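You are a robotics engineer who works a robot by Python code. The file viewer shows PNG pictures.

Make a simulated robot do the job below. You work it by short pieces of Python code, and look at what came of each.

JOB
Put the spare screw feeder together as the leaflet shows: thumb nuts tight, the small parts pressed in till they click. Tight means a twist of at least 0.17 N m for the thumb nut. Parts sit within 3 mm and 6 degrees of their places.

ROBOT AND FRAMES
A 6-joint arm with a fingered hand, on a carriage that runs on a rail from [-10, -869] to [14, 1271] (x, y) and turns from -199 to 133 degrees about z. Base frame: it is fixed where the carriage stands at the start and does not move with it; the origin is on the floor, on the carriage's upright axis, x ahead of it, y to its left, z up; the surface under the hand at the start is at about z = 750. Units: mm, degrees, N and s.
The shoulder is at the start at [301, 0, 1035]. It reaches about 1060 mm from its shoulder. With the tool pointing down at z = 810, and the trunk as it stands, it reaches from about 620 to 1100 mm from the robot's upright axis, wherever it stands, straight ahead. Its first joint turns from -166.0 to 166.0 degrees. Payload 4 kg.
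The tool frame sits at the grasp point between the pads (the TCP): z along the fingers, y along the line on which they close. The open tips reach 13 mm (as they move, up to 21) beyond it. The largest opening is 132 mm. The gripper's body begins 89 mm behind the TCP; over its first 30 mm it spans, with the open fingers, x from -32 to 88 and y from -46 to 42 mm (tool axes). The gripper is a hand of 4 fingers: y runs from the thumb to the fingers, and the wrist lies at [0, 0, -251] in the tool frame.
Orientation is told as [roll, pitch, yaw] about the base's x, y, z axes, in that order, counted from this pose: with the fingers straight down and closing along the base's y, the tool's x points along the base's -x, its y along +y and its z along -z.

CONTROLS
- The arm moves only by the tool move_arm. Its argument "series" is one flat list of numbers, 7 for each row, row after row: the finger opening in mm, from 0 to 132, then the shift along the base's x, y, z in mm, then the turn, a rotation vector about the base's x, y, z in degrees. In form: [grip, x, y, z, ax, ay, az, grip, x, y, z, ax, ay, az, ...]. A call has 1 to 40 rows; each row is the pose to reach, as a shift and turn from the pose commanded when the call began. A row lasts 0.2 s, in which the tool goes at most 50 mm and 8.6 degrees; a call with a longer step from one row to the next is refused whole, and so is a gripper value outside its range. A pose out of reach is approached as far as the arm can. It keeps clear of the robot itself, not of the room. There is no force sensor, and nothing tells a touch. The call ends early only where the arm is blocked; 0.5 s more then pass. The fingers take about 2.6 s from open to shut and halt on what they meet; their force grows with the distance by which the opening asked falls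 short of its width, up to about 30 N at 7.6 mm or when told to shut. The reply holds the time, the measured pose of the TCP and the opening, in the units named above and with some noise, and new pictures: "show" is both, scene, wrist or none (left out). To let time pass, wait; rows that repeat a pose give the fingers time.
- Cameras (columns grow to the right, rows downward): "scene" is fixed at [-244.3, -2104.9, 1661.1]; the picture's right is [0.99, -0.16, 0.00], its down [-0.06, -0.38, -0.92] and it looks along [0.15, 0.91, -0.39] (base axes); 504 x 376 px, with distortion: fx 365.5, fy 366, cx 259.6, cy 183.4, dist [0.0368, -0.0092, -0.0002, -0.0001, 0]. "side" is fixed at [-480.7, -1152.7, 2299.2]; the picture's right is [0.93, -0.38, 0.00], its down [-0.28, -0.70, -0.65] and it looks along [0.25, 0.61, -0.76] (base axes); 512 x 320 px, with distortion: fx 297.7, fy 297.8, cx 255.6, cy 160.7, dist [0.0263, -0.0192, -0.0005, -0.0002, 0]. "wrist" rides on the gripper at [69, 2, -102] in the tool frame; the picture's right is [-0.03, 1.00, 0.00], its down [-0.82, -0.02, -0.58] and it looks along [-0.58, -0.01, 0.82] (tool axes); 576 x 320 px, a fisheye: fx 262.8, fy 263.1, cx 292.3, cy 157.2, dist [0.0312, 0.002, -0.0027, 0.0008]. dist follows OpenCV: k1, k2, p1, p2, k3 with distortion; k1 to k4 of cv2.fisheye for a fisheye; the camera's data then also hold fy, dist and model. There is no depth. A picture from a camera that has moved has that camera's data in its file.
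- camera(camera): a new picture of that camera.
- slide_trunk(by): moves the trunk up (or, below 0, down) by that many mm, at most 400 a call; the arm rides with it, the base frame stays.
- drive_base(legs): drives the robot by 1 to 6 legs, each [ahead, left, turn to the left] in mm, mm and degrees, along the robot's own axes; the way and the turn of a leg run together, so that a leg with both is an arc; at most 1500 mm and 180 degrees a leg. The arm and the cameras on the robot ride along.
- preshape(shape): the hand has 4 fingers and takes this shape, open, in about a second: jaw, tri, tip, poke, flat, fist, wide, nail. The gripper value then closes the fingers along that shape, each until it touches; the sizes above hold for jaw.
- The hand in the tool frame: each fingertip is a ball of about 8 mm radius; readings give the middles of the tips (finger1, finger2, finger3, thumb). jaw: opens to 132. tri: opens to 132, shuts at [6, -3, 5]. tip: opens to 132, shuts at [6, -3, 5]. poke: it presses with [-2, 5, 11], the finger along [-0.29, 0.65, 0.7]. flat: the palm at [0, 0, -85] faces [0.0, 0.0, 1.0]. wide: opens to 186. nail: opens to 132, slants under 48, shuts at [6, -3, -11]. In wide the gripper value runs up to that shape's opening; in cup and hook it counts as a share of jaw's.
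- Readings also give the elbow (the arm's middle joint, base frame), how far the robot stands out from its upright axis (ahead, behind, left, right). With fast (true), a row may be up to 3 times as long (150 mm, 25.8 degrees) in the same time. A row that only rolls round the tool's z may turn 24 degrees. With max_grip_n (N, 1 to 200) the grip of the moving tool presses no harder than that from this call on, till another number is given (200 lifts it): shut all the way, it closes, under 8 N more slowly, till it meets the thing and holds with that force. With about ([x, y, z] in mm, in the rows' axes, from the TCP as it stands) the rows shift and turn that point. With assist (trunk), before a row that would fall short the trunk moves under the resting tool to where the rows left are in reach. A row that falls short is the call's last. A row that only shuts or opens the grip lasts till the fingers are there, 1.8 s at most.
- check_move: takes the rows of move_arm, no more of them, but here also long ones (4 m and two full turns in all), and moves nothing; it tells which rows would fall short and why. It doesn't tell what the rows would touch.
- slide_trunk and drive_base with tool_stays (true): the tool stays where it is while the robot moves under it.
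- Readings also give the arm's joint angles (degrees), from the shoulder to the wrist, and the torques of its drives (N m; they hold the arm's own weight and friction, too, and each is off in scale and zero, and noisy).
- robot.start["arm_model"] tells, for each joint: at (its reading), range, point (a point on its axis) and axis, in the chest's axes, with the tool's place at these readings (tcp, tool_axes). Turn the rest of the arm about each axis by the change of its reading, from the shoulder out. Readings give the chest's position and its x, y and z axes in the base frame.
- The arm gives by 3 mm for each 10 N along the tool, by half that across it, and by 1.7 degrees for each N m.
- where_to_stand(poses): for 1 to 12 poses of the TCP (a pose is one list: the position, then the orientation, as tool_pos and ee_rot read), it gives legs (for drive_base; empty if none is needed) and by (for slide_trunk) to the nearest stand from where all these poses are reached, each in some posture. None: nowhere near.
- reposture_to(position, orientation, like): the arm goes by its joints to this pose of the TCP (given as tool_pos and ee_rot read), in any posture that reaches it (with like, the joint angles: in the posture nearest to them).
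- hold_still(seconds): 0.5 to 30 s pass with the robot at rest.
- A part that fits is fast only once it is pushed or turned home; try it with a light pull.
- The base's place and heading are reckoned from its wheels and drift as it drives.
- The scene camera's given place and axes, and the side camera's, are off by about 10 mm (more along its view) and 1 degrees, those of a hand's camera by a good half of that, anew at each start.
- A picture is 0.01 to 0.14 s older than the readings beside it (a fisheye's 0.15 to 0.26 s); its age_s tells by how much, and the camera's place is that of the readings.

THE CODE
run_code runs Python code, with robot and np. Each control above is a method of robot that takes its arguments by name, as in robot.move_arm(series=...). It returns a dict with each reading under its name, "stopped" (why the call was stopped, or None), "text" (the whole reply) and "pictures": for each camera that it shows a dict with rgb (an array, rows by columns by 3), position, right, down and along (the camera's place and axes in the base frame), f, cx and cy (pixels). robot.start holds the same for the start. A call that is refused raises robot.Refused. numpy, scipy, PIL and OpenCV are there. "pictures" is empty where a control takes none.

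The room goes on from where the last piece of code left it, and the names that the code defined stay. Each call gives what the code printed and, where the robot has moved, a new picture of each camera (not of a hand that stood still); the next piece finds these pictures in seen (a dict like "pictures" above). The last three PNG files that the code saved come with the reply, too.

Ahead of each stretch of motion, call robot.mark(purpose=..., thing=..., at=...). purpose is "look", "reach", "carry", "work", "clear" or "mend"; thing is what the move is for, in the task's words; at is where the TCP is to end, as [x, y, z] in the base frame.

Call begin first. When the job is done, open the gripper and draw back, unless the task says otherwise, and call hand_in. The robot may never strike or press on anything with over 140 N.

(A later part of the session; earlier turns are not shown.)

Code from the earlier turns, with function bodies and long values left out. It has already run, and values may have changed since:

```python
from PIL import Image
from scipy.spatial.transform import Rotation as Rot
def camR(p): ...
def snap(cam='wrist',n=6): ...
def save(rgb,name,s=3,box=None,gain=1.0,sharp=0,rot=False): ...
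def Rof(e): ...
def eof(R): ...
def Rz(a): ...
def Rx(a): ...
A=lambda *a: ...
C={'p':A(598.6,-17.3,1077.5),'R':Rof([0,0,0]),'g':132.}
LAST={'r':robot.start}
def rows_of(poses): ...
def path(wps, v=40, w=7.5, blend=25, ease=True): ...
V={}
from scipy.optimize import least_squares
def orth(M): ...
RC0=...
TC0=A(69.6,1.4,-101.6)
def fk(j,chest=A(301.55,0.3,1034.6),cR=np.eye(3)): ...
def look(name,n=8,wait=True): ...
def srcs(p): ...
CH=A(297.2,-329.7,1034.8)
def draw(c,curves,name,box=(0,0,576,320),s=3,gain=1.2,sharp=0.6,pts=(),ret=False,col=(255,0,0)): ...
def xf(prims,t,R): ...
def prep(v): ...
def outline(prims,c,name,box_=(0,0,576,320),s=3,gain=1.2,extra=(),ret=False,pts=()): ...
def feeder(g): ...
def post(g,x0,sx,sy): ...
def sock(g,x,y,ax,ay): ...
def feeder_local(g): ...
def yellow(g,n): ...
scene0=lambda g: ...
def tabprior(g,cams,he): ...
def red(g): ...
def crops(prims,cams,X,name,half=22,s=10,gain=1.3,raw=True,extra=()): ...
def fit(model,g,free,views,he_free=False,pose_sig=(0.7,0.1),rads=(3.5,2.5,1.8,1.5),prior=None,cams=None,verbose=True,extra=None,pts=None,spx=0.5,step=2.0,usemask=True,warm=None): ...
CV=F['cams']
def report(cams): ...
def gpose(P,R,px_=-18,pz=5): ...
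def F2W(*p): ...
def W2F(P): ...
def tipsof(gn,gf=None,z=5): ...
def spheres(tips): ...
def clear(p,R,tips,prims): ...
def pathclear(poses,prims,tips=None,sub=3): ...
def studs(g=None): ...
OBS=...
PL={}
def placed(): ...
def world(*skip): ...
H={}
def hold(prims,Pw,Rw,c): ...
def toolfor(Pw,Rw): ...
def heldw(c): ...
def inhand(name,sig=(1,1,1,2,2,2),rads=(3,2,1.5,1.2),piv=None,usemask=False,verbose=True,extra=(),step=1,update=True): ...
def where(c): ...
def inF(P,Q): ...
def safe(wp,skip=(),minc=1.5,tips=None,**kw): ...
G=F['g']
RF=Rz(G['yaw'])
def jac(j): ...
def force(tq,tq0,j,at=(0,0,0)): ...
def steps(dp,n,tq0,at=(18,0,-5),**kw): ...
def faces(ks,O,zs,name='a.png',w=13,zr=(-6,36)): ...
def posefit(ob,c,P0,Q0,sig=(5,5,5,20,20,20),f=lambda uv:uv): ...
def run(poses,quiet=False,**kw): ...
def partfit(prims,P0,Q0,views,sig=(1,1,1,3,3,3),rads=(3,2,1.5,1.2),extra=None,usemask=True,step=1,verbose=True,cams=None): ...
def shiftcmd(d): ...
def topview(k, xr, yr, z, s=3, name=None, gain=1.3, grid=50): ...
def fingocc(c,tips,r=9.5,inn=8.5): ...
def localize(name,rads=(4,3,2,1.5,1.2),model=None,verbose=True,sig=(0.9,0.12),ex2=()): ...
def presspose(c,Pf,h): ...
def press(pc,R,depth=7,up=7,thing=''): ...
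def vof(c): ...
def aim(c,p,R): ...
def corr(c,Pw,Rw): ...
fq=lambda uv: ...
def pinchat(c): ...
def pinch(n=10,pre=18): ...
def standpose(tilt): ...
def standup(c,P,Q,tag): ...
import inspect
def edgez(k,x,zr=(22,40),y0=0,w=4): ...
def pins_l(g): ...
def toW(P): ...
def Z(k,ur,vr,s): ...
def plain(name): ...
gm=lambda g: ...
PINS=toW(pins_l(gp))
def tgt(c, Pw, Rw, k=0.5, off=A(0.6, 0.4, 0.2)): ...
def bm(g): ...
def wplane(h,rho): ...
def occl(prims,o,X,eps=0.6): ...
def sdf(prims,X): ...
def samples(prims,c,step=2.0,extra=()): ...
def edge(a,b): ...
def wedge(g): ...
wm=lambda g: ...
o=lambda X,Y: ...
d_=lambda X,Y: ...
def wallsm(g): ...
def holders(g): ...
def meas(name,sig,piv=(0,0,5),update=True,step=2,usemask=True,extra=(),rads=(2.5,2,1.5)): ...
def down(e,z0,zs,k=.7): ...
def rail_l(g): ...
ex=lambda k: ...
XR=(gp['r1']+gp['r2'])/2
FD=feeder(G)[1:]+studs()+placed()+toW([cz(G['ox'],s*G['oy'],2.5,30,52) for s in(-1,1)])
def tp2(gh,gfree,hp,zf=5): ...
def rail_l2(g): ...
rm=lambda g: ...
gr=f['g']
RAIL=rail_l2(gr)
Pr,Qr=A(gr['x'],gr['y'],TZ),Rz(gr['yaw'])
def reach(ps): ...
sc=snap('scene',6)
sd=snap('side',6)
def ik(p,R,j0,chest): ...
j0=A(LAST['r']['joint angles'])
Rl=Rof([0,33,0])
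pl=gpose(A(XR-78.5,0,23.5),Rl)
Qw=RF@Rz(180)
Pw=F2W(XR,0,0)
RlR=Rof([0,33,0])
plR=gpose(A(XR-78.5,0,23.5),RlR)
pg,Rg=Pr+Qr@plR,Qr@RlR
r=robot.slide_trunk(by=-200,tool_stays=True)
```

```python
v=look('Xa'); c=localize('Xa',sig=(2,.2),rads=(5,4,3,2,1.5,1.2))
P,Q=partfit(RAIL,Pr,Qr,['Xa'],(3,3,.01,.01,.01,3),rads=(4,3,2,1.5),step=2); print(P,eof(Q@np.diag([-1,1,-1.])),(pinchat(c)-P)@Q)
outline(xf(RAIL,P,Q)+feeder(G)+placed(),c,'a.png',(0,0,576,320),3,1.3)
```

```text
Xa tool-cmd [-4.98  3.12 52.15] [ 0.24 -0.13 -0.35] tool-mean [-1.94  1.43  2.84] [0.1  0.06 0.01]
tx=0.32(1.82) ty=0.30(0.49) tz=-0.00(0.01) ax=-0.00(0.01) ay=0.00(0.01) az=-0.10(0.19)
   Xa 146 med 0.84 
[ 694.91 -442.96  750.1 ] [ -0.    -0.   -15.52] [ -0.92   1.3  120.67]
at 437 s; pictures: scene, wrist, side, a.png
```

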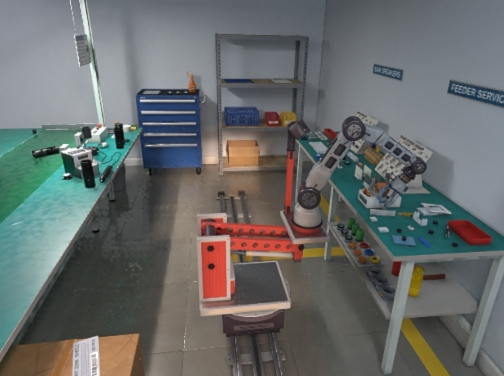

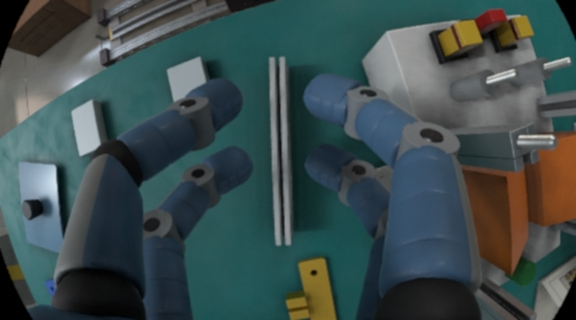

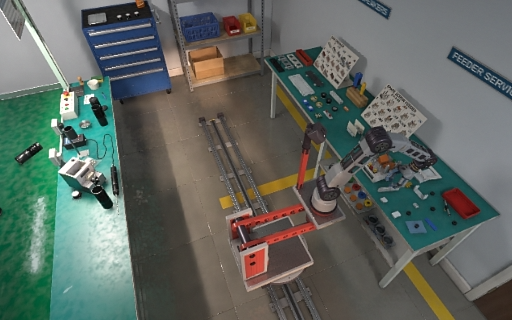

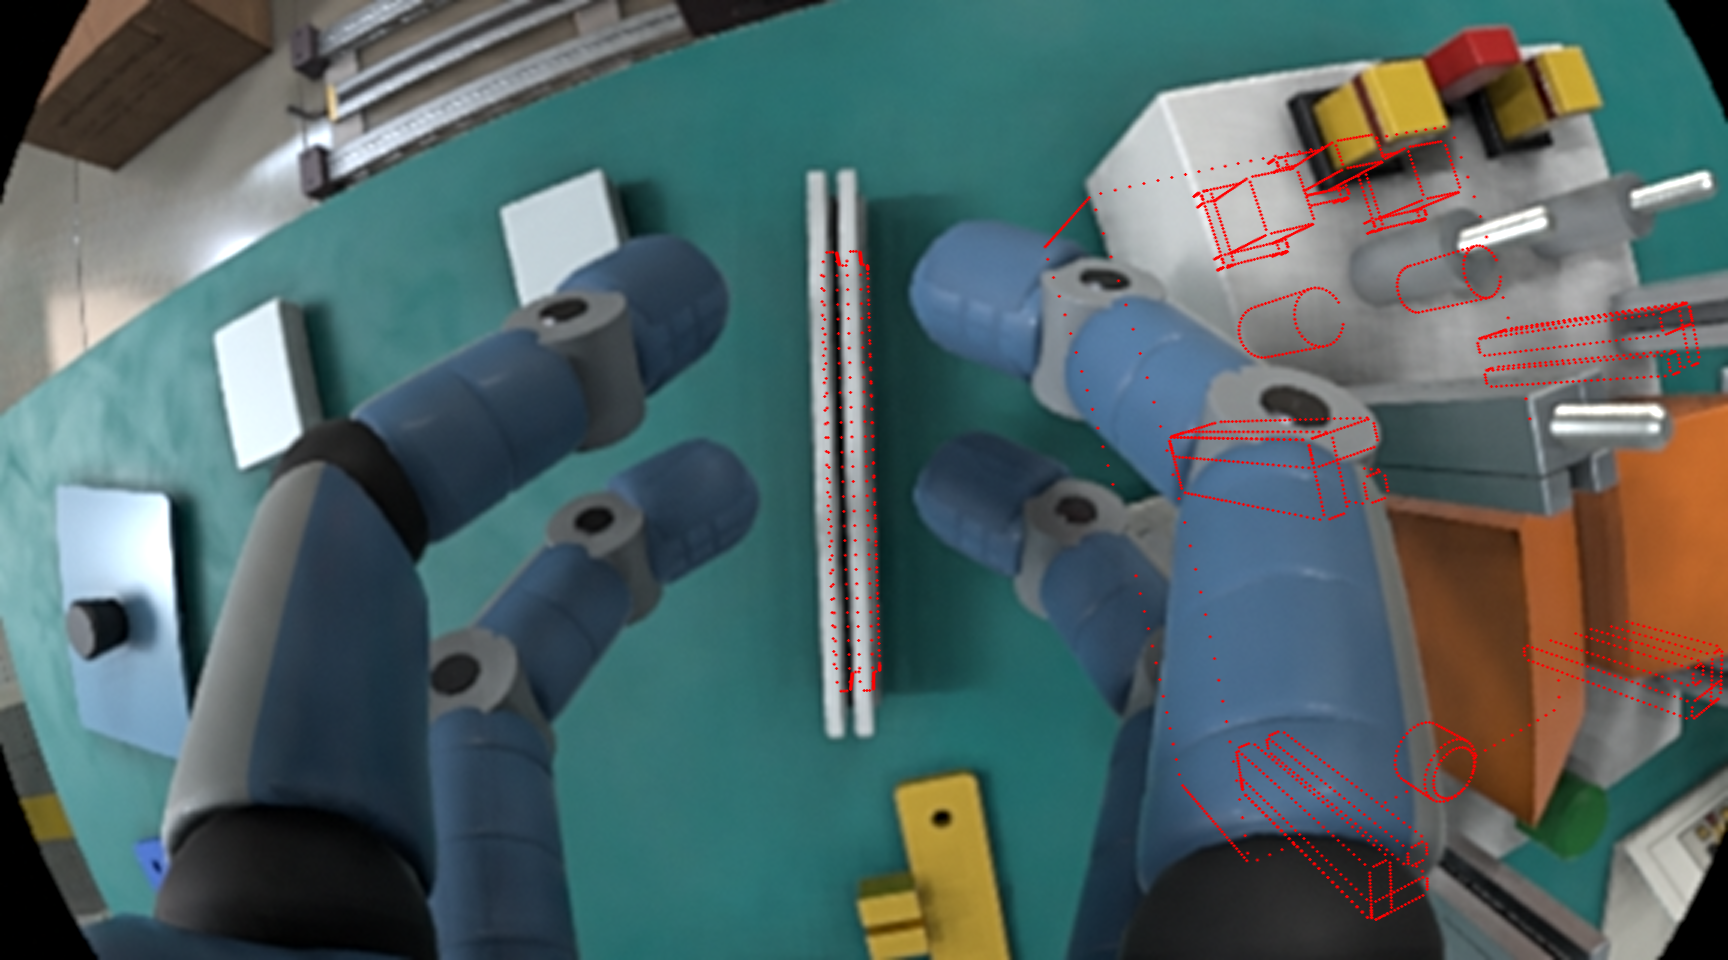

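```python
src=inspect.getsource(srcs); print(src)
s=srcs(V['Xa']); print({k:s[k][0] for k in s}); s=srcs(V['Wn']); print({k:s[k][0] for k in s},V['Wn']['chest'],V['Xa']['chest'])
```

```text
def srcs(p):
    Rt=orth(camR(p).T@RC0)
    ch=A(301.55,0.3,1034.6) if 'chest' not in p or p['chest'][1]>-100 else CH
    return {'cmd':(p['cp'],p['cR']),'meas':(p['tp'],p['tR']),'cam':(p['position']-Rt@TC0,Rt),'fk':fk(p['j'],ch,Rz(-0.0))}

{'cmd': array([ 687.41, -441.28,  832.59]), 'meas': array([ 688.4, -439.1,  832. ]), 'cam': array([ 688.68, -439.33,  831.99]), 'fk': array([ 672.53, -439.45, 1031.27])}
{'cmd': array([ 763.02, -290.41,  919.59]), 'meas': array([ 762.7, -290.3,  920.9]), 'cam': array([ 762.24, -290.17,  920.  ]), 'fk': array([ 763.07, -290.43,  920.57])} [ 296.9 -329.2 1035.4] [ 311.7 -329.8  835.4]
at 437 s; pictures: none, as the robot has not moved
```

```python
def srcs(p):
    Rt=orth(camR(p).T@RC0)
    ch=A(301.55,0.3,1034.6) if 'chest' not in p or p['chest'][1]>-100 else CH if p['chest'][2]>950 else CH+A(15.4,0,-199.6)
    return {'cmd':(p['cp'],p['cR']),'meas':(p['tp'],p['tR']),'cam':(p['position']-Rt@TC0,Rt),'fk':fk(p['j'],ch,Rz(-0.0))}
c=localize('Xa',sig=(2,.2),rads=(5,4,3,2,1.5,1.2))
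P,Q=partfit(RAIL,Pr,Qr,['Xa'],(3,3,.01,.01,.01,3),rads=(4,3,2,1.5),step=2); print(P,eof(Q@np.diag([-1,1,-1.])),(pinchat(c)-P)@Q)
outline(xf(RAIL,P,Q)+feeder(G)+placed(),c,'a.png',(0,0,576,320),3,1.3)
```

```text
Xa tool-cmd [ 0.14  0.97 -0.37] [ 0.09 -0.19 -0.53] tool-mean [-0.67 -0.73  0.22] [-0.05  0.   -0.18]
tx=-0.70(0.42) ty=-0.01(0.13) tz=0.00(0.01) ax=0.00(0.01) ay=-0.00(0.01) az=-0.21(0.07)
   Xa 229 med 0.19 
[ 693.89 -443.27  750.1 ] [  0.     0.   -15.62] [ 5.52  1.1  68.16]
at 437 s; pictures: a.png
```

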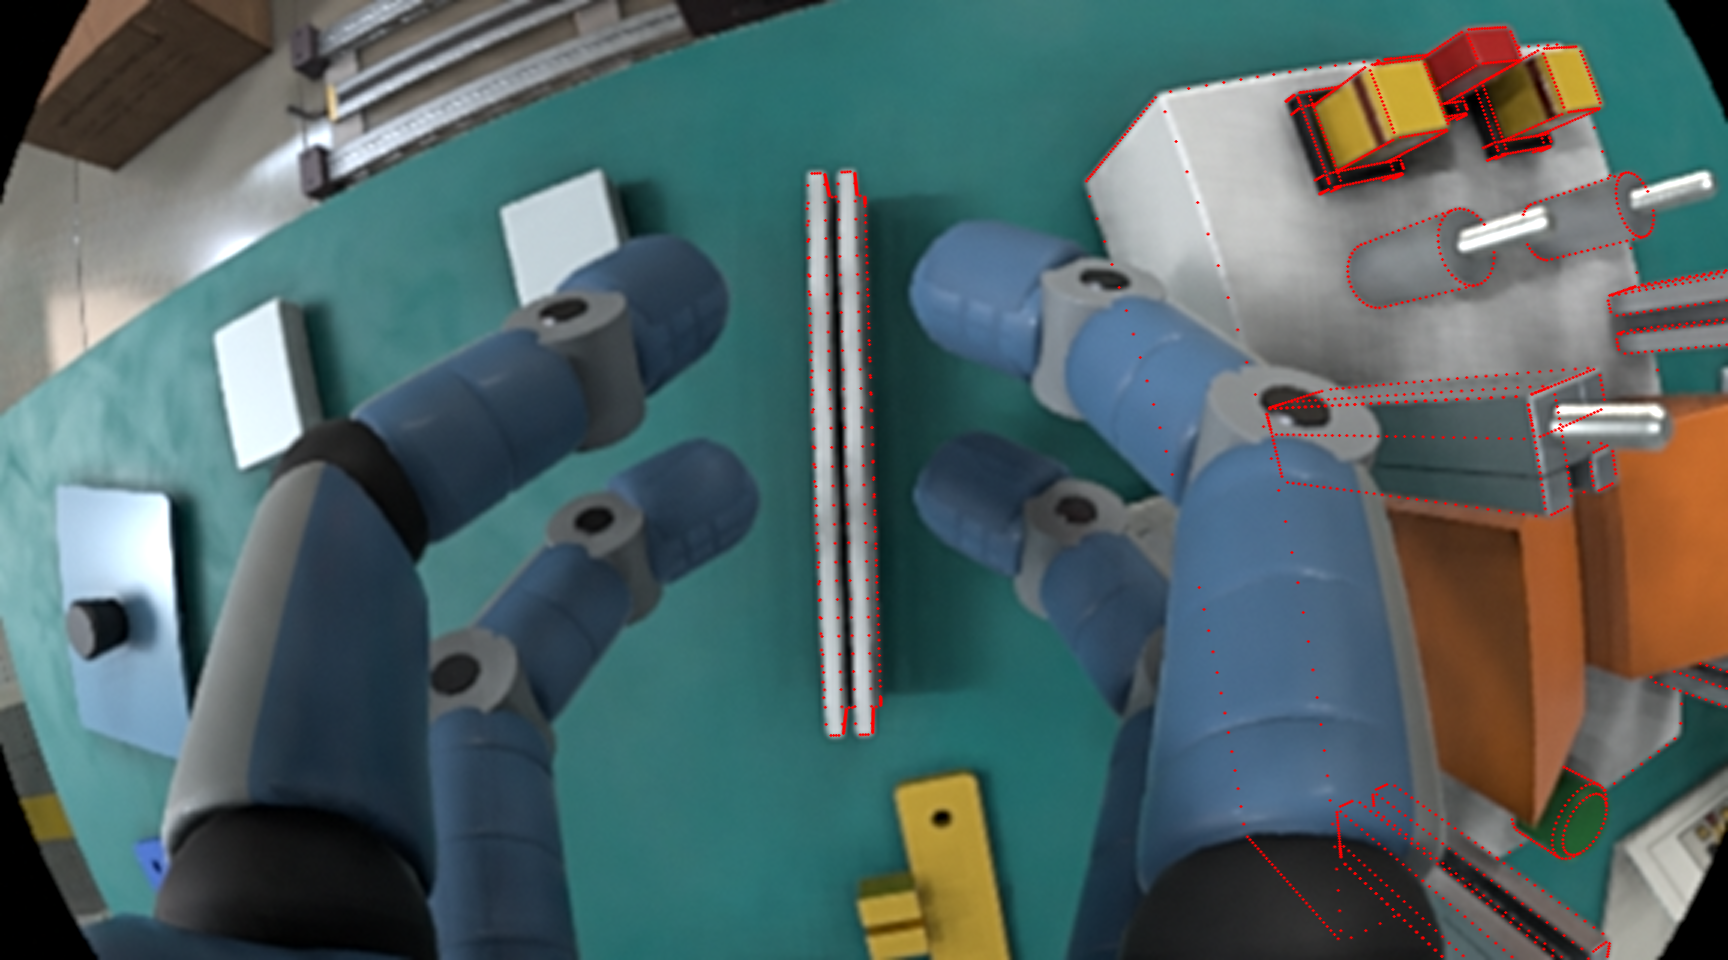

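```python
Pr,Qr=P,Q; OBS['rail']=xf(RAIL,P,Q)
p,Rc=aim(c,P+Q@plR,Q@RlR)
safe([(p,Rc,20)],quiet=True,v=25)
v=look('Xb'); c=localize('Xb'); P,Q=partfit(RAIL,Pr,Qr,['Xb'],(1,1,.01,.01,.01,1),rads=(2,1.5),step=2); e=(pinchat(c)-P)@Q; print(P,e,eof(Q.T@c['tR']))
d=Q@(A(4.95,0,23.6)-e)
if abs(d).max()<2.5:
    p=C['p']+(d*.8 if abs(d).max()>.8 else 0); run([(p,C['R'],14),(p,C['R'],2)],quiet=True,max_grip_n=200); OBS.pop('rail')
    v=look('Xc'); c=localize('Xc'); hold(RAIL,P,Q,c); P1,Q1=inhand('Xc',sig=(1,1,1,2,2,2),rads=(3,2,1.5),step=2,usemask=True,piv=(-18,0,5)); print(P1,eof(Q1@np.diag([-1,1,-1.])),v['tips'],v['gw'],(pinchat(c)-P1)@Q1)
    outline(heldw(c),c,'a.png',(160,0,400,320),3,1.3)
```

```text
clear (np.float64(3.7), 'row', 3, 'of', 4, 'prim', array([ 695., -440.,  768.]), 'hand', array([-18.,  18.,   5.]))
Xb tool-cmd [-0.24  1.7  -1.  ] [-0.16  0.16 -0.25] tool-mean [-0.63 -0.82  0.13] [-0.04  0.01 -0.07]
tx=0.13(0.41) ty=0.04(0.12) tz=0.00(0.01) ax=-0.00(0.01) ay=-0.00(0.01) az=0.13(0.06)
   Xb 200 med 0.33 
[ 694.02 -443.23  750.1 ] [ 4.18  0.5  22.81] [-0.39 33.28 -0.06]
Xc tool-cmd [-0.28  1.64 -1.55] [-0.17  0.15 -0.24] tool-mean [-0.68 -0.87 -0.05] [-0.05  0.01 -0.06]
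tx=0.00(0.62) ty=0.92(0.07) tz=-0.44(0.67) ax=3.97(0.49) ay=-0.57(1.18) az=2.36(0.33)
   Xc 131 med 0.42 
[ 694.23 -444.21  750.53] [ -4.62  -0.58 -15.26] [[18.1, 3.1, -0.3], [-18.0, 11.0, 2.9], [-18.0, -8.8, 3.0], [18.1, -6.7, 1.9]] 13.2 [ 3.92 -0.46 21.83]
at 446 s; pictures: scene, wrist, side, a.png
```

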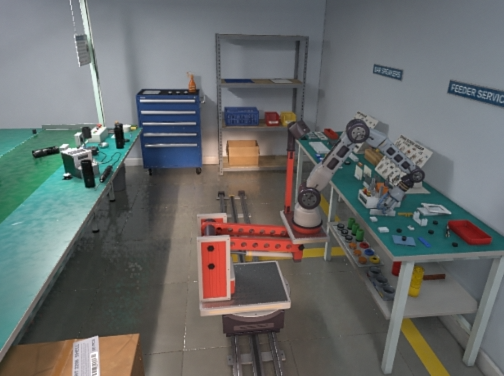

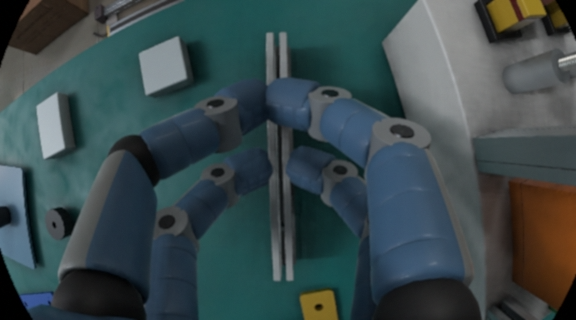

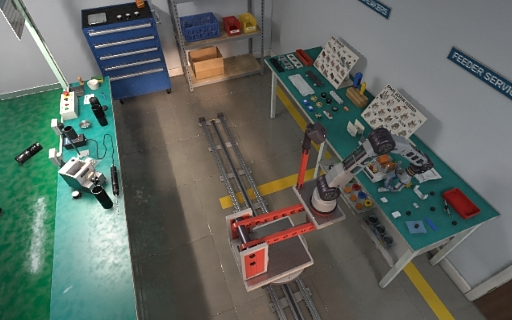

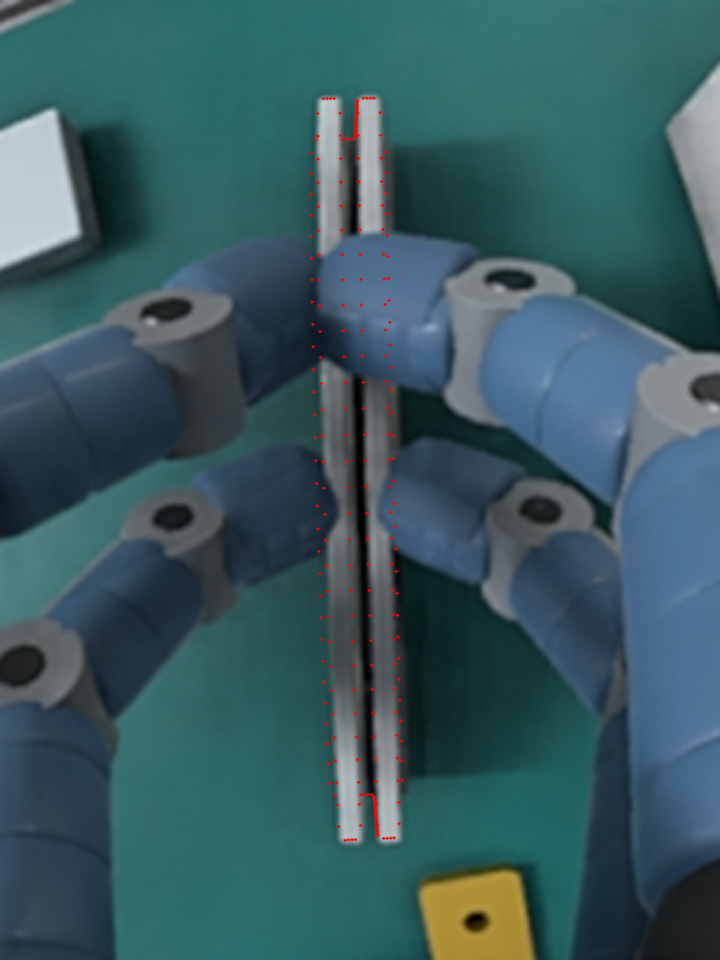

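```python
hold(RAIL,P+A(0,0,.5),Q,c); H['t']=H['t']+A(0,1,0); tp_=v['tips']
Pw,Qw=F2W(XR,0,0),RF@Rz(180); pt,Rt=toolfor(Pw+A(0,0,10),Qw); print(pt,eof(Rt))
wp=[(C['p']+A(0,0,55),None,None),(A(715,-430,905),Rof([0,33,-55]),None),(A(735,-375,955),Rof([0,33,-120]),None),(pt+A(6,-5,92),Rt,None),(pt+A(4,0,42),Rt,None)]
pp=path(wp,w=8); print(len(pp),pathclear(pp,world(),tp_),robot.check_move(series=rows_of(pp))['text'])
pts_=np.array([c_+Q_@(h*A(a,b,d)) for k,c_,h,Q_,u in H['prims'] for a in np.linspace(-1,1,9) for b in(-1,1) for d in(-1,1)])@H['R'].T+H['t']
print([round(float(sdf(world('table'),p+pts_@R.T).min())) for p,R,g in pp])
jj=A(v['j']); ch=CH+A(15.4,0,-199.6)
for p,R,g in pp[::3]+pp[-1:]: jj,_=ik(p,R,jj,ch); print(jj.round(0))
```

```text
[ 735.92 -296.97  855.92] [ -0.4   33.26 179.12]
26 (np.float64(14.5), 'row', 25, 'of', 26, 'prim', array([ 714., -355.,  889.]), 'hand', array([-18.,  34., -23.])) every row is in reach
fingertips at the last pose, as now bent (base frame): [[755.0, -298.0, 907.0], [727.0, -306.0, 885.0], [727.0, -286.0, 885.0], [756.0, -288.0, 907.0]]
[25, 39, 54, 48, 46, 49, 35, 21, 8, -1, 2, 5, 12, 19, 26, 28, 25, 22, 19, 19, 20, 27, 38, 40, 22, 20]
[ 16.  24.   0. 104.  -1.  85. -91.]
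[ 19.  20.   0.  99.   5.  94. -82.]
[ 23.  18.   0.  96.  15.  96. -65.]
[ 26.  13.   0. 100.  24.  90. -47.]
[ 27.   6.   0. 106.  31.  81. -28.]
[ 25.  -2.   0. 113.  35.  69.  -7.]
[ 17. -10.   0. 121.  33.  53.  20.]
[  4. -15.   0. 126.  15.  38.  65.]
[ -6. -14.   0. 131.  -7.  29. 102.]
[ -7. -13.   0. 132.  -8.  28. 103.]
at 448 s; pictures: scene, wrist, side
```

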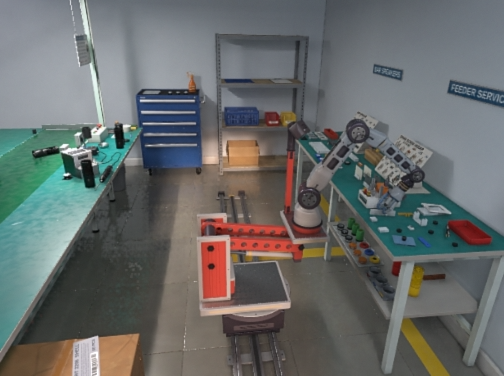

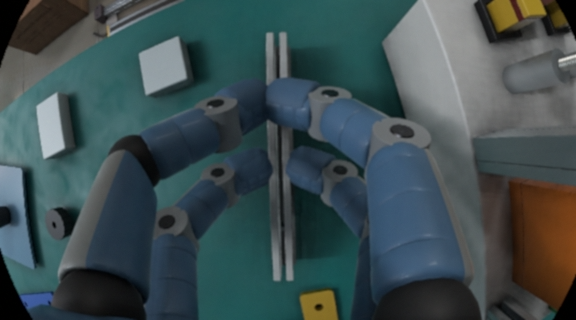

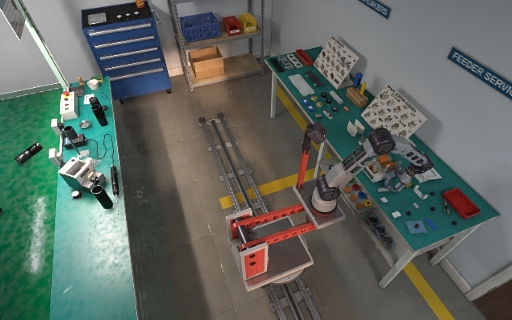

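```python
def partclear(pp,skip=('table',)):
    pts_=np.array([c_+Q_@(h*A(a,b,d)) for k,c_,h,Q_,u in H['prims'] if k!='e' for a in np.linspace(-1,1,9) for b in np.linspace(-1,1,9) for d in(-1,1)])@H['R'].T+H['t']
    W_=world(*skip); return [round(float(sdf(W_,p+pts_@R.T).min())) for p,R,g in pp]
wp=[(C['p']+A(0,0,70),None,None),(A(700,-442,945),Rof([0,33,-40]),None),(A(730,-375,972),Rof([0,33,-110]),None),(pt+A(6,-5,108),Rt,None),(pt+A(4,0,42),Rt,None)]
pp=path(wp,w=8); pc_=partclear(pp); print(pc_); assert min(pc_)>14
robot.mark(purpose='carry',thing='rail',at=list(pt-A(0,0,10)))
safe(wp,tips=tp_,w=8,quiet=True)
v=look('Xd'); c=localize('Xd',ex2=[]); P1,Q1=inhand('Xd',sig=(1,1,1,2,4,2),rads=(4,3,2,1.5),step=2,usemask=True,piv=(-18,0,5)); print(inF(P1,Q1),v['tips']); TQ=v['tq']
outline(feeder(G)+heldw(c)+PINS+placed(),c,'a.png',(0,0,576,320),3,1.3)
```

```text
[25, 39, 61, 67, 69, 65, 53, 41, 31, 25, 27, 30, 33, 37, 41, 40, 39, 37, 36, 35, 35, 37, 43, 49, 43, 22, 20]
clear (np.float64(14.5), 'row', 26, 'of', 27, 'prim', array([ 714., -355.,  889.]), 'hand', array([-18.,  34., -23.]))
 part clear by row [25, 39, 61, 67, 73, 66, 53, 41, 31, 25, 27, 32, 38, 47, 45, 42, 39, 37, 38, 40, 41, 44, 49, 53, 43, 31, 24]
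Xd tool-cmd [ 0.19  2.05 -1.13] [ 0.02  0.1  -0.16] tool-mean [ 0.02  0.72 -0.37] [ 0.03  0.06 -0.1 ]
tx=-0.19(0.60) ty=0.48(0.07) tz=-0.37(0.65) ax=1.33(0.38) ay=-1.87(1.22) az=0.70(0.26)
   Xd 119 med 0.3 
(array([86.46,  2.24, 50.95]), array([  -1.51,   -1.97, -179.98])) [[18.1, 3.1, -0.3], [-18.0, 11.0, 2.9], [-18.0, -8.8, 3.0], [18.1, -6.7, 1.9]]
at 457 s; pictures: scene, wrist, side, a.png
```

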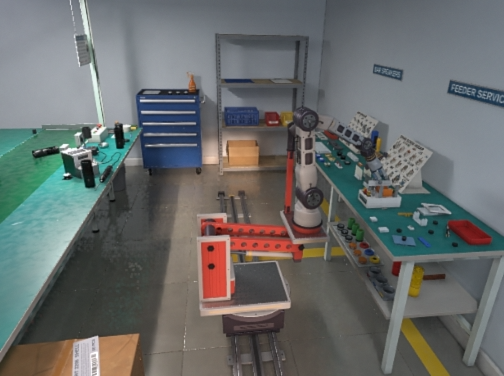

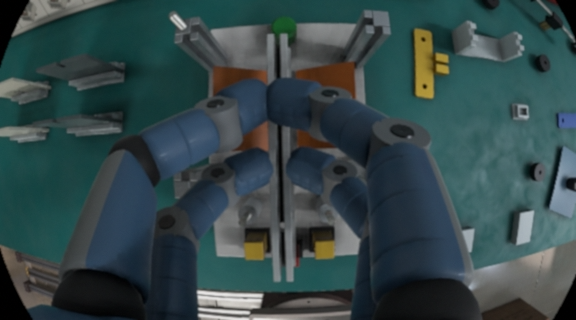

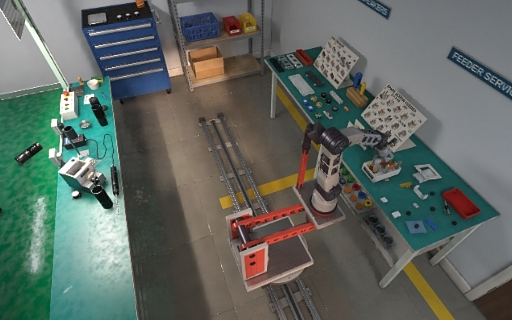

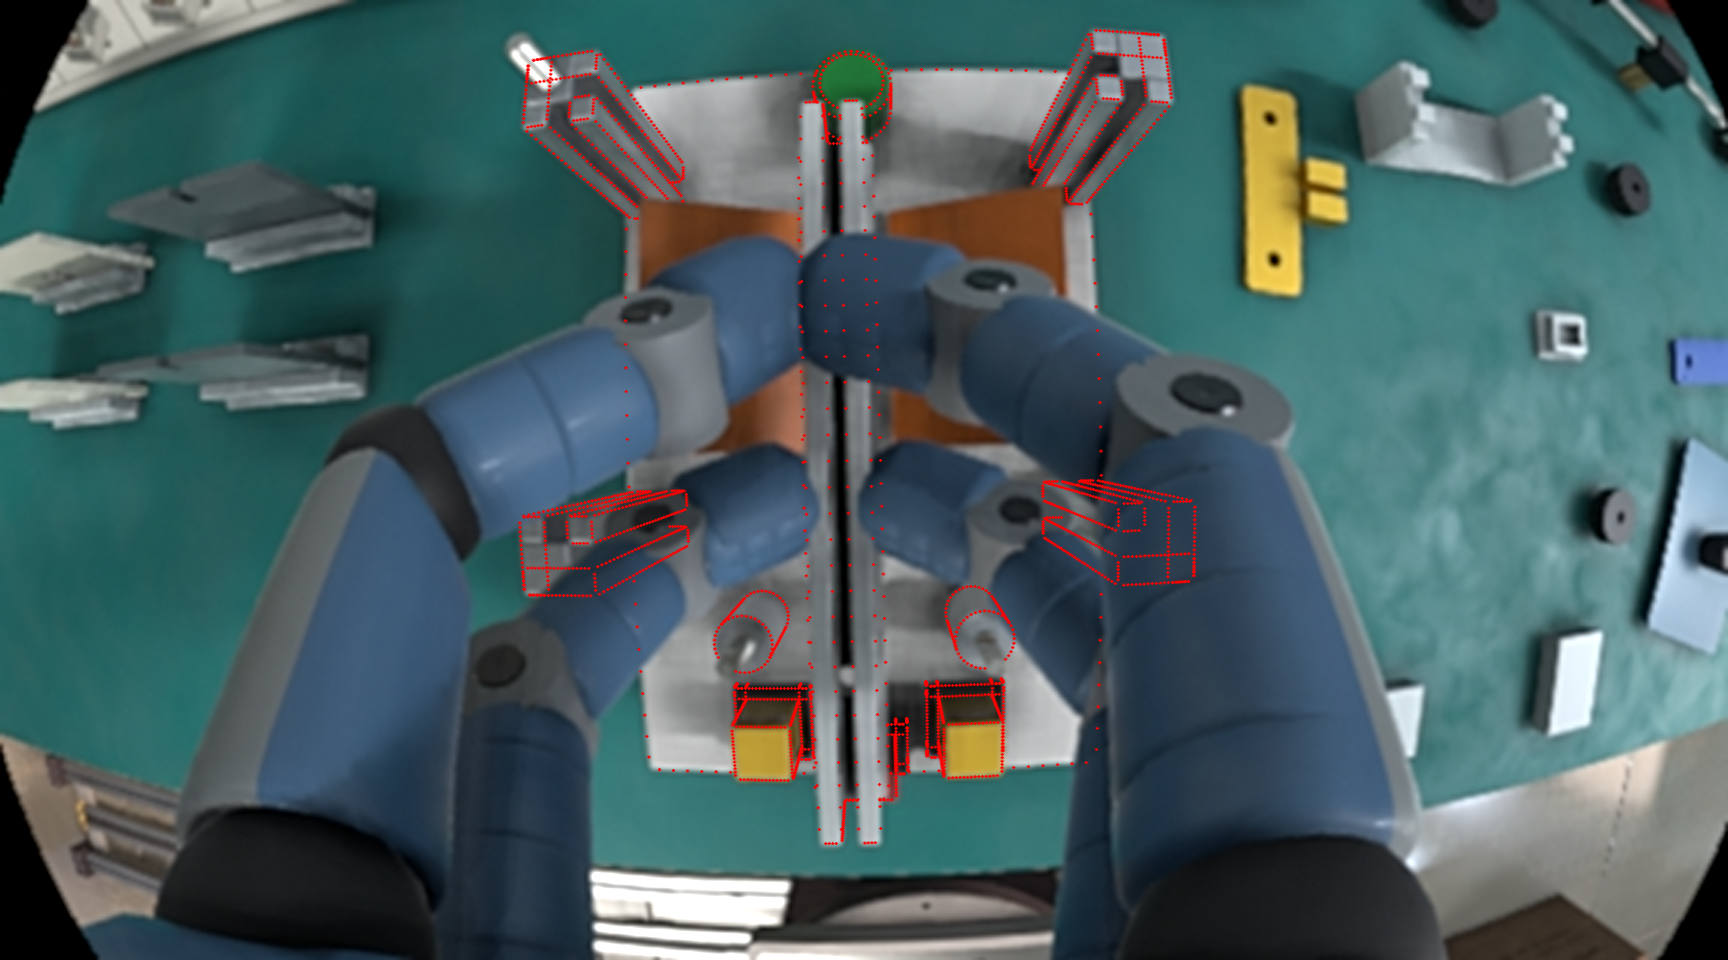

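```python
for k in('Xb','Xc','Xd'):
    cc=CV[k]; P0,Q0=(P,Q) if k=='Xb' else where(cc)
    Pp,Qp=partfit(RAIL,P0,Q0,[k],(1,1,1,3,3,2),rads=(2,1.5,1.2),step=.5); print('  in tool',(Pp-cc['tp'])@cc['tR'],eof((cc['tR'].T@Qp).T@np.eye(3)))
P1,Q1=where(c)
im=[outline(heldw(c),c,'',b,12,1.5,ret=True,pts=[P1+Q1@A(s*40.15,0,z) for s in(-1,1) for z in(0,8.4)]) for b in((255,25,305,95),(258,215,308,285))]
im+=[draw(c,[],'',b,12,1.5,ret=True) for b in((255,25,305,95),(258,215,308,285))][1:]
Image.fromarray(np.hstack(im)).save('a.png')
```

```text
tx=-0.13(0.15) ty=-0.15(0.12) tz=0.76(0.22) ax=-0.48(0.39) ay=-0.32(0.99) az=0.05(0.06)
   Xb 321 med 0.26 
  in tool [-26.53  -0.55  25.78] [ 0.06 33.72  0.14]
tx=-0.46(0.17) ty=-0.18(0.23) tz=0.66(0.23) ax=0.34(0.60) ay=1.48(1.13) az=0.13(0.10)
   Xc 196 med 0.25 
  in tool [-26.63   0.31  24.51] [ 1.46 33.62  0.66]
tx=-0.25(0.16) ty=0.45(0.19) tz=0.52(0.21) ax=0.92(0.47) ay=-0.82(1.06) az=-0.08(0.08)
   Xd 176 med 0.18 
  in tool [-27.26   0.17  24.28] [ 2.54 34.3   1.47]
at 457 s; pictures: a.png
```

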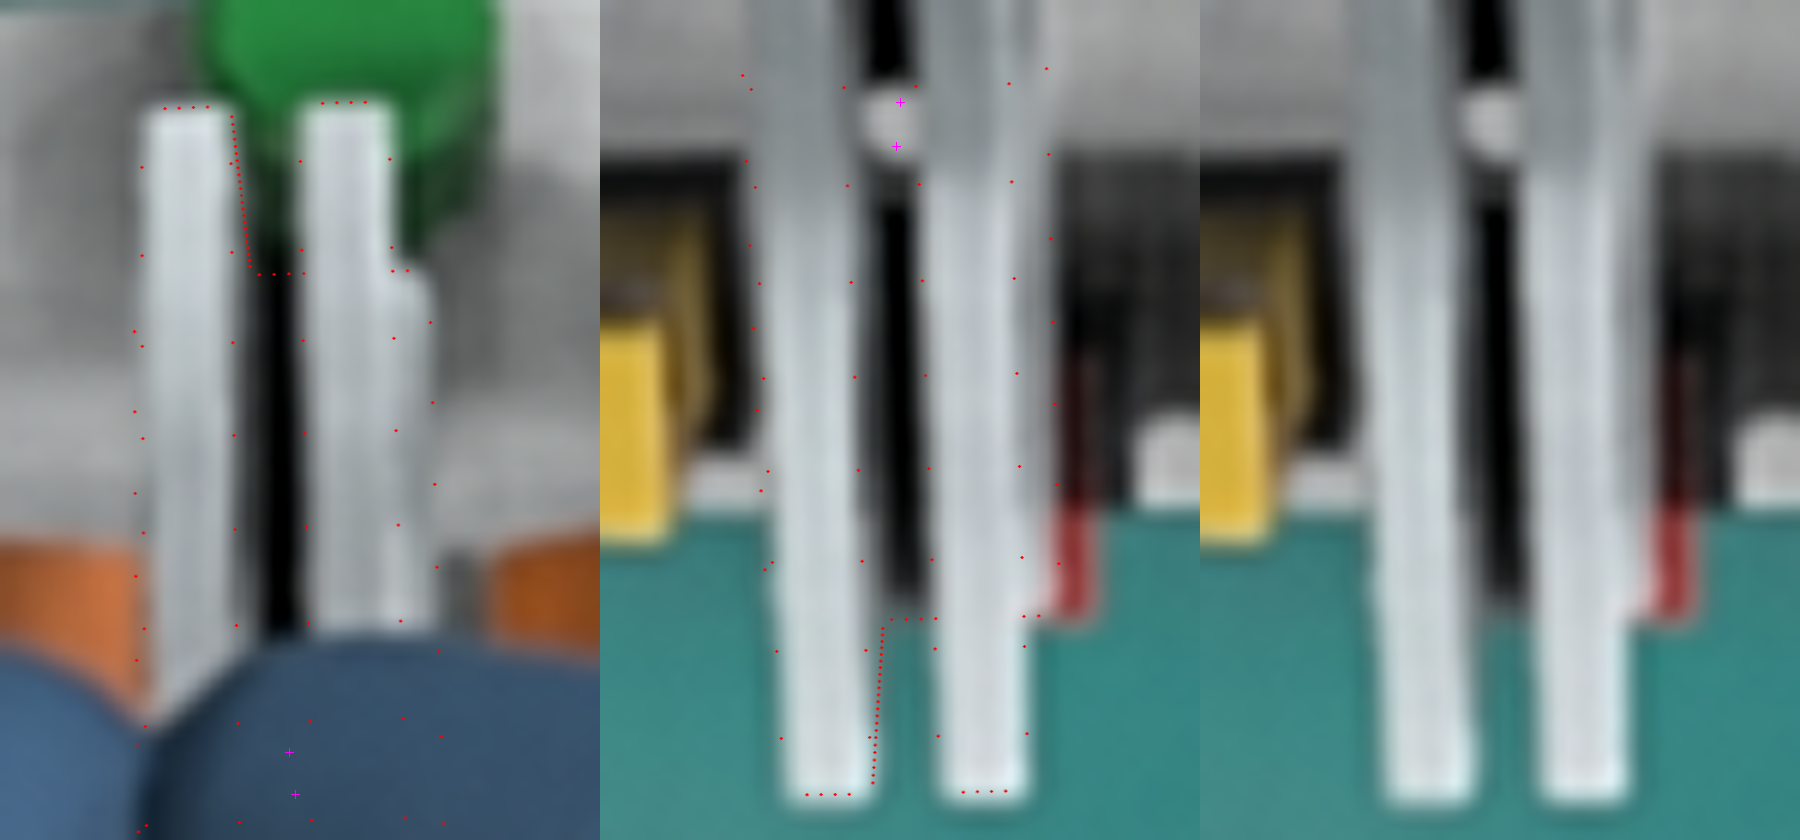

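```python
gr['Wf']=14.1; RAIL=rail_l2(gr); H['prims']=RAIL
P1,Q1=inhand('Xd',sig=(1,1,1,2,2,2),rads=(2,1.5,1.2),step=.5,usemask=True,piv=(-18,0,5)); f=inF(P1,Q1); print(f,H['t'])
def railQ(c,f):
    # keep the rail's roll such that the hand itself is square
    e=Rot.from_matrix(Rz(180).T@RF.T@c['tR']@np.diag([-1,1,-1.])).as_euler('xyz',degrees=True); return RF@Rz(180)@Rx(f[1][0]-e[0]/np.cos(np.radians(33))*0)
Qt=RF@Rz(180)@Rx(f[1][0]+.3); p,Rc=tgt(c,Pw+A(0,0,10),Qt,off=A(0,1.5,-.8)); print(eof(Rc),[clear(p+A(0,1.7,-1+dz),Rc,v['tips'],FD) for dz in(0,-10)])
safe([(p+A(0,0,14),Rc,None),(p,Rc,None)],tips=v['tips'],quiet=True,v=20,minc=.5,blend=5)
v,c,f=meas('Xe',(.5,.5,.5,1,1.5,1),piv=(-18,0,5),step=.5,rads=(2,1.5,1.2)); TQ=v['tq']; print(clear(c['tp'],c['tR'],v['tips'],FD),W2F(pinchat(c)))
outline(feeder(G)+heldw(c)+PINS+placed(),c,'a.png',(130,0,430,320),4,1.3)
```

```text
tx=-0.05(0.41) ty=-0.08(0.06) tz=-0.60(0.31) ax=0.62(0.40) ay=0.42(0.96) az=0.45(0.29)
   Xd 181 med 0.22 
(array([86.24,  2.6 , 51.45]), array([  -2.28,   -1.56, -180.  ])) [-27.23   0.24  24.32]
[ -0.04  34.82 179.32] [(np.float64(2.312176352709372), np.int64(7), array([-18.  ,  41.45, -40.8 ])), (np.float64(1.4750630178953248), np.int64(24), array([ 18.  , -39.24, -40.25]))]
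clear (np.float64(1.0), 'row', 3, 'of', 5, 'prim', array([ 712., -352.,  845.]), 'hand', array([-18.,  37., -30.]))
 part clear by row [21, 12, 2, 2, 2]
Xe tool-cmd [ 0.65  2.12 -0.82] [ 0.03 -0.17 -0.15] tool-mean [0.02 0.62 0.19] [-0.    0.02 -0.05]
tx=0.03(0.29) ty=0.09(0.05) tz=0.04(0.22) ax=-0.45(0.34) ay=-0.36(0.60) az=-0.38(0.23)
   Xe 200 med 0.22 
  part in F (array([84.07,  0.06, 10.07]), array([  -1.4 ,   -0.09, -179.94])) force [ 0.3  -0.14 -0.02]
(np.float64(2.15906522369783), np.int64(7), array([-18.  ,  41.45, -40.8 ])) [80.64  0.58 31.23]
at 463 s; pictures: scene, wrist, side, a.png
```

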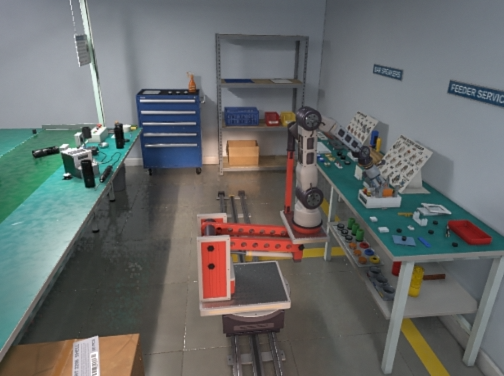

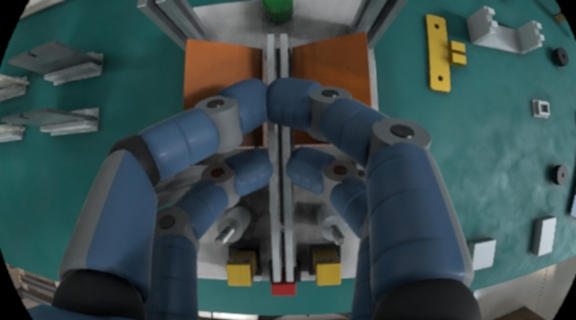

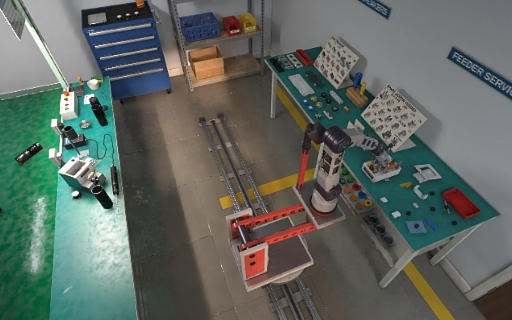

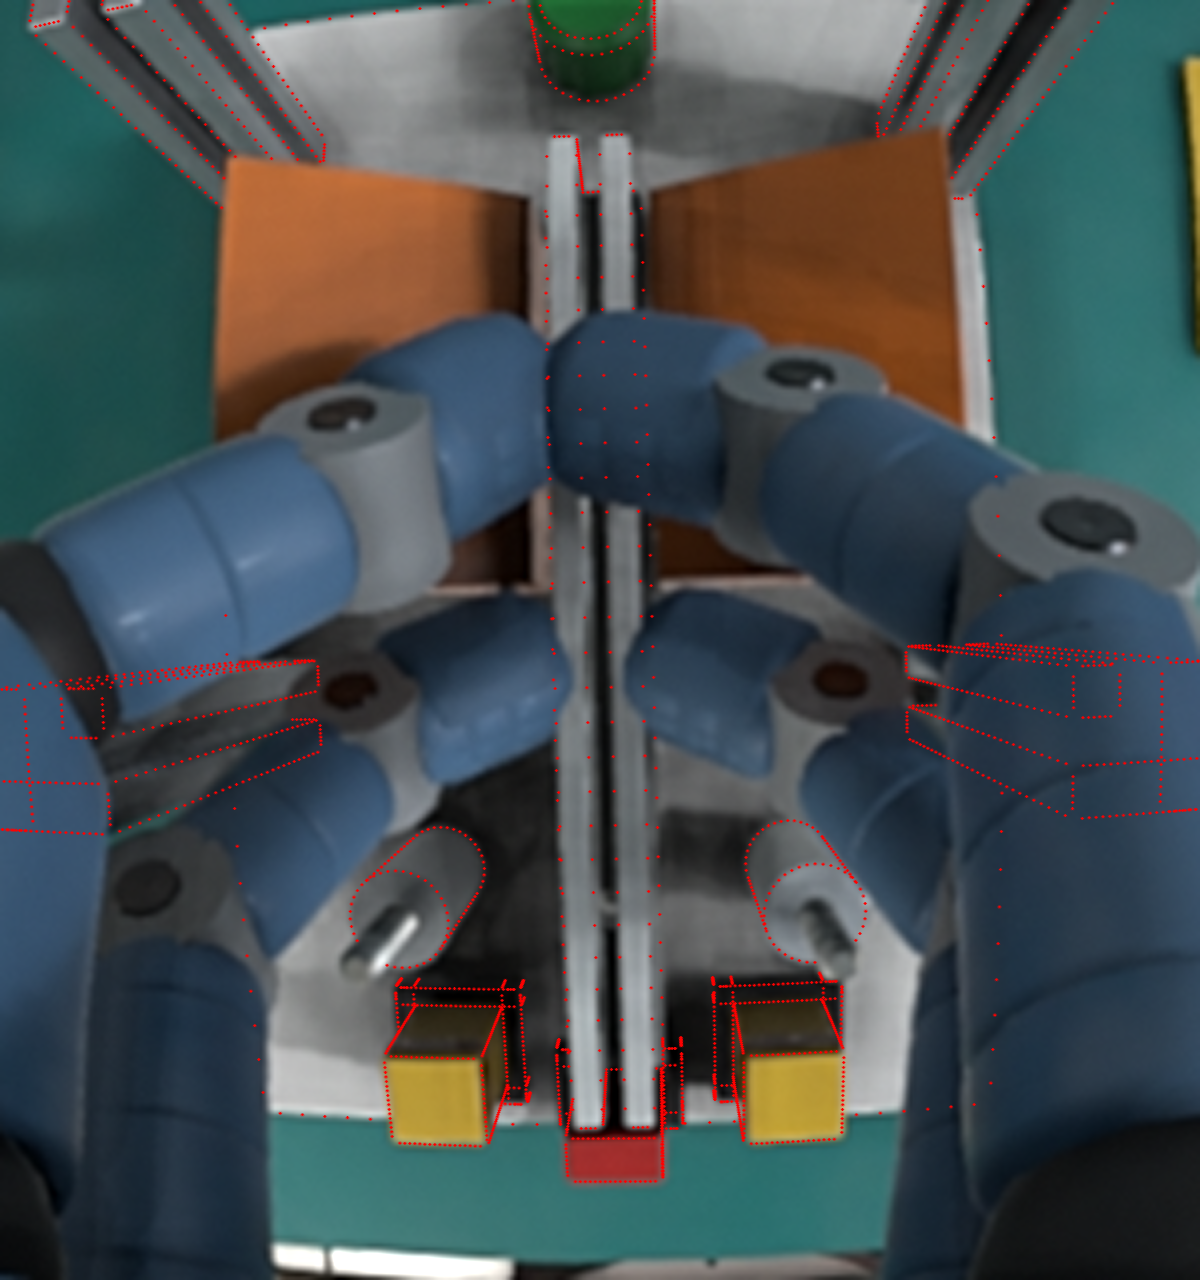

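```python
down(A(XR,0)-f[0][:2],f[0][2],(8,5,2.5)); v,c,f=meas('Xf',(.5,.5,.5,1,1.5,1),piv=(-18,0,5),step=.5,rads=(2,1.5,1.2),update=False)
print(clear(c['tp'],c['tR'],v['tips'],FD),clear(c['tp'],c['tR'],tipsof(14.5),FD))
outline(feeder(G)+heldw(c)+PINS+placed(),c,'a.png',(130,0,430,320),4,1.3)
```

```text
Xf tool-cmd [ 0.99  2.09 -1.69] [ 0.03 -0.1  -0.14] tool-mean [ 0.47  0.87 -0.14] [ 0.    0.01 -0.07]
tx=-0.21(0.32) ty=0.07(0.06) tz=-0.13(0.21) ax=-0.36(0.35) ay=-0.43(0.64) az=-0.23(0.23)
   Xf 181 med 0.15 
  part in F (array([83.5 , -0.24,  1.61]), array([  -0.98,   -0.59, -179.95])) force [-0.63  0.16  0.13]
(np.float64(2.1825085416919148), np.int64(7), array([-18.  ,  41.45, -40.8 ])) (np.float64(0.6029025880399921), np.int64(22), array([-18.  , -38.62, -30.07]))
at 468 s; pictures: scene, wrist, side, a.png
```

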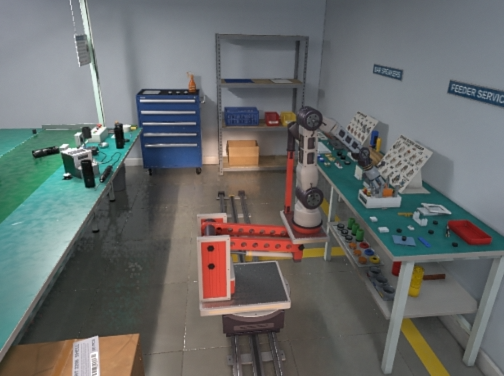

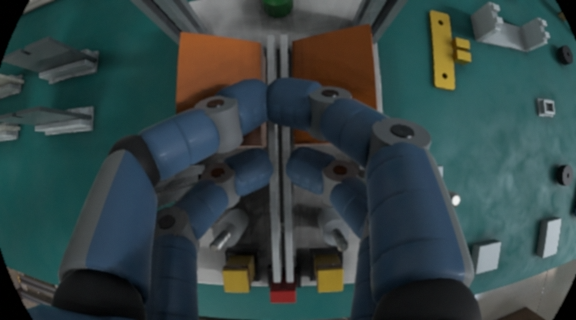

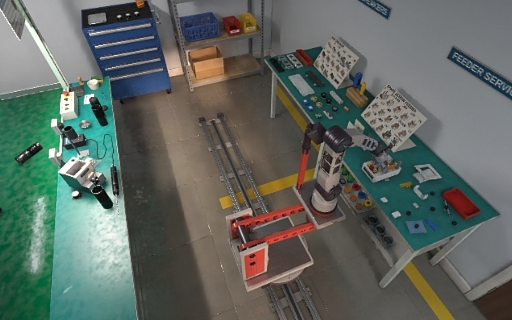

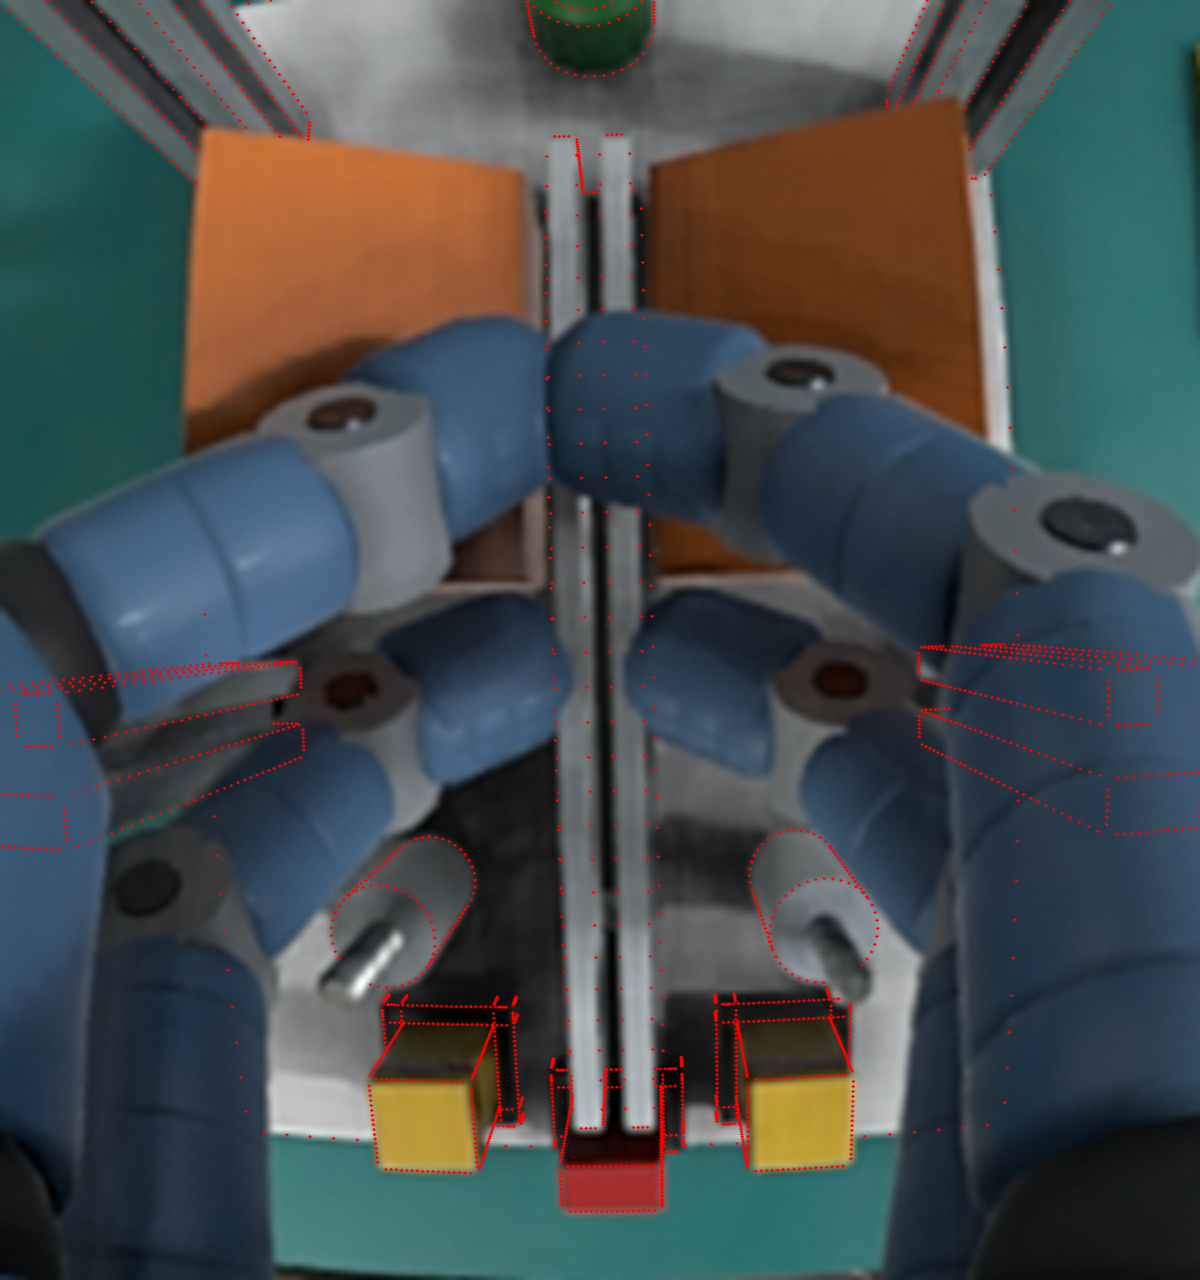

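```python
off=c['tp']-v['cp']
for dx in(0,-.15,-.3,-.45):
    print(dx,[round(float(clear(c['tp']+A(dx*z,0,z),c['tR'],tipsof(14.5),FD)[0]),1) for z in(0,3,6,10,15,20,30,45)])
robot.mark(purpose='clear',thing='rail',at=list(C['p']+A(-9,0,45)))
p0=C['p']+A(0,0,-.8); run([(p0,C['R'],2),(p0,C['R'],14.5)],quiet=True); H.clear()
run([(p0+A(-.25*z,0,z),C['R'],14.5) for z in(3,9,19,32,42,47)],quiet=True)
PL['rail']=xf(RAIL,Pw,Qw)
v=look('Xg'); c=localize('Xg'); P,Q=partfit(RAIL,Pw,Qw,['Xg'],(1,1,2,2,2,1),rads=(2,1.5,1.2),step=.5,extra=feeder(G)+PL['wA']+PL['wB']); print(inF(P,Q))
outline(feeder(G)+placed(),c,'a.png',(0,0,576,320),3,1.3)
```

```text
0 [0.6, 0.6, 0.6, 0.6, 0.6, 0.7, 2.8, 8.3]
-0.15 [0.6, 0.8, 1.1, 1.4, 1.7, 2.1, 3.5, 8.4]
-0.3 [0.6, 1.1, 1.5, 2.1, 2.9, 3.6, 5.2, 8.9]
-0.45 [0.6, 1.3, 2.0, 2.9, 4.0, 4.9, 6.2, 11.6]
Xg tool-cmd [ 1.17  2.46 -1.11] [ 0.04 -0.08 -0.16] tool-mean [ 0.12  0.7  -0.02] [ 0.01  0.01 -0.07]
tx=-0.01(0.14) ty=-0.53(0.14) tz=0.90(0.39) ax=-0.28(0.36) ay=-0.08(1.03) az=0.04(0.06)
   Xg 312 med 0.19 
(array([83.43, -0.53,  0.9 ]), array([   0.28,    0.08, -179.96]))
at 472 s; pictures: scene, wrist, side, a.png
```

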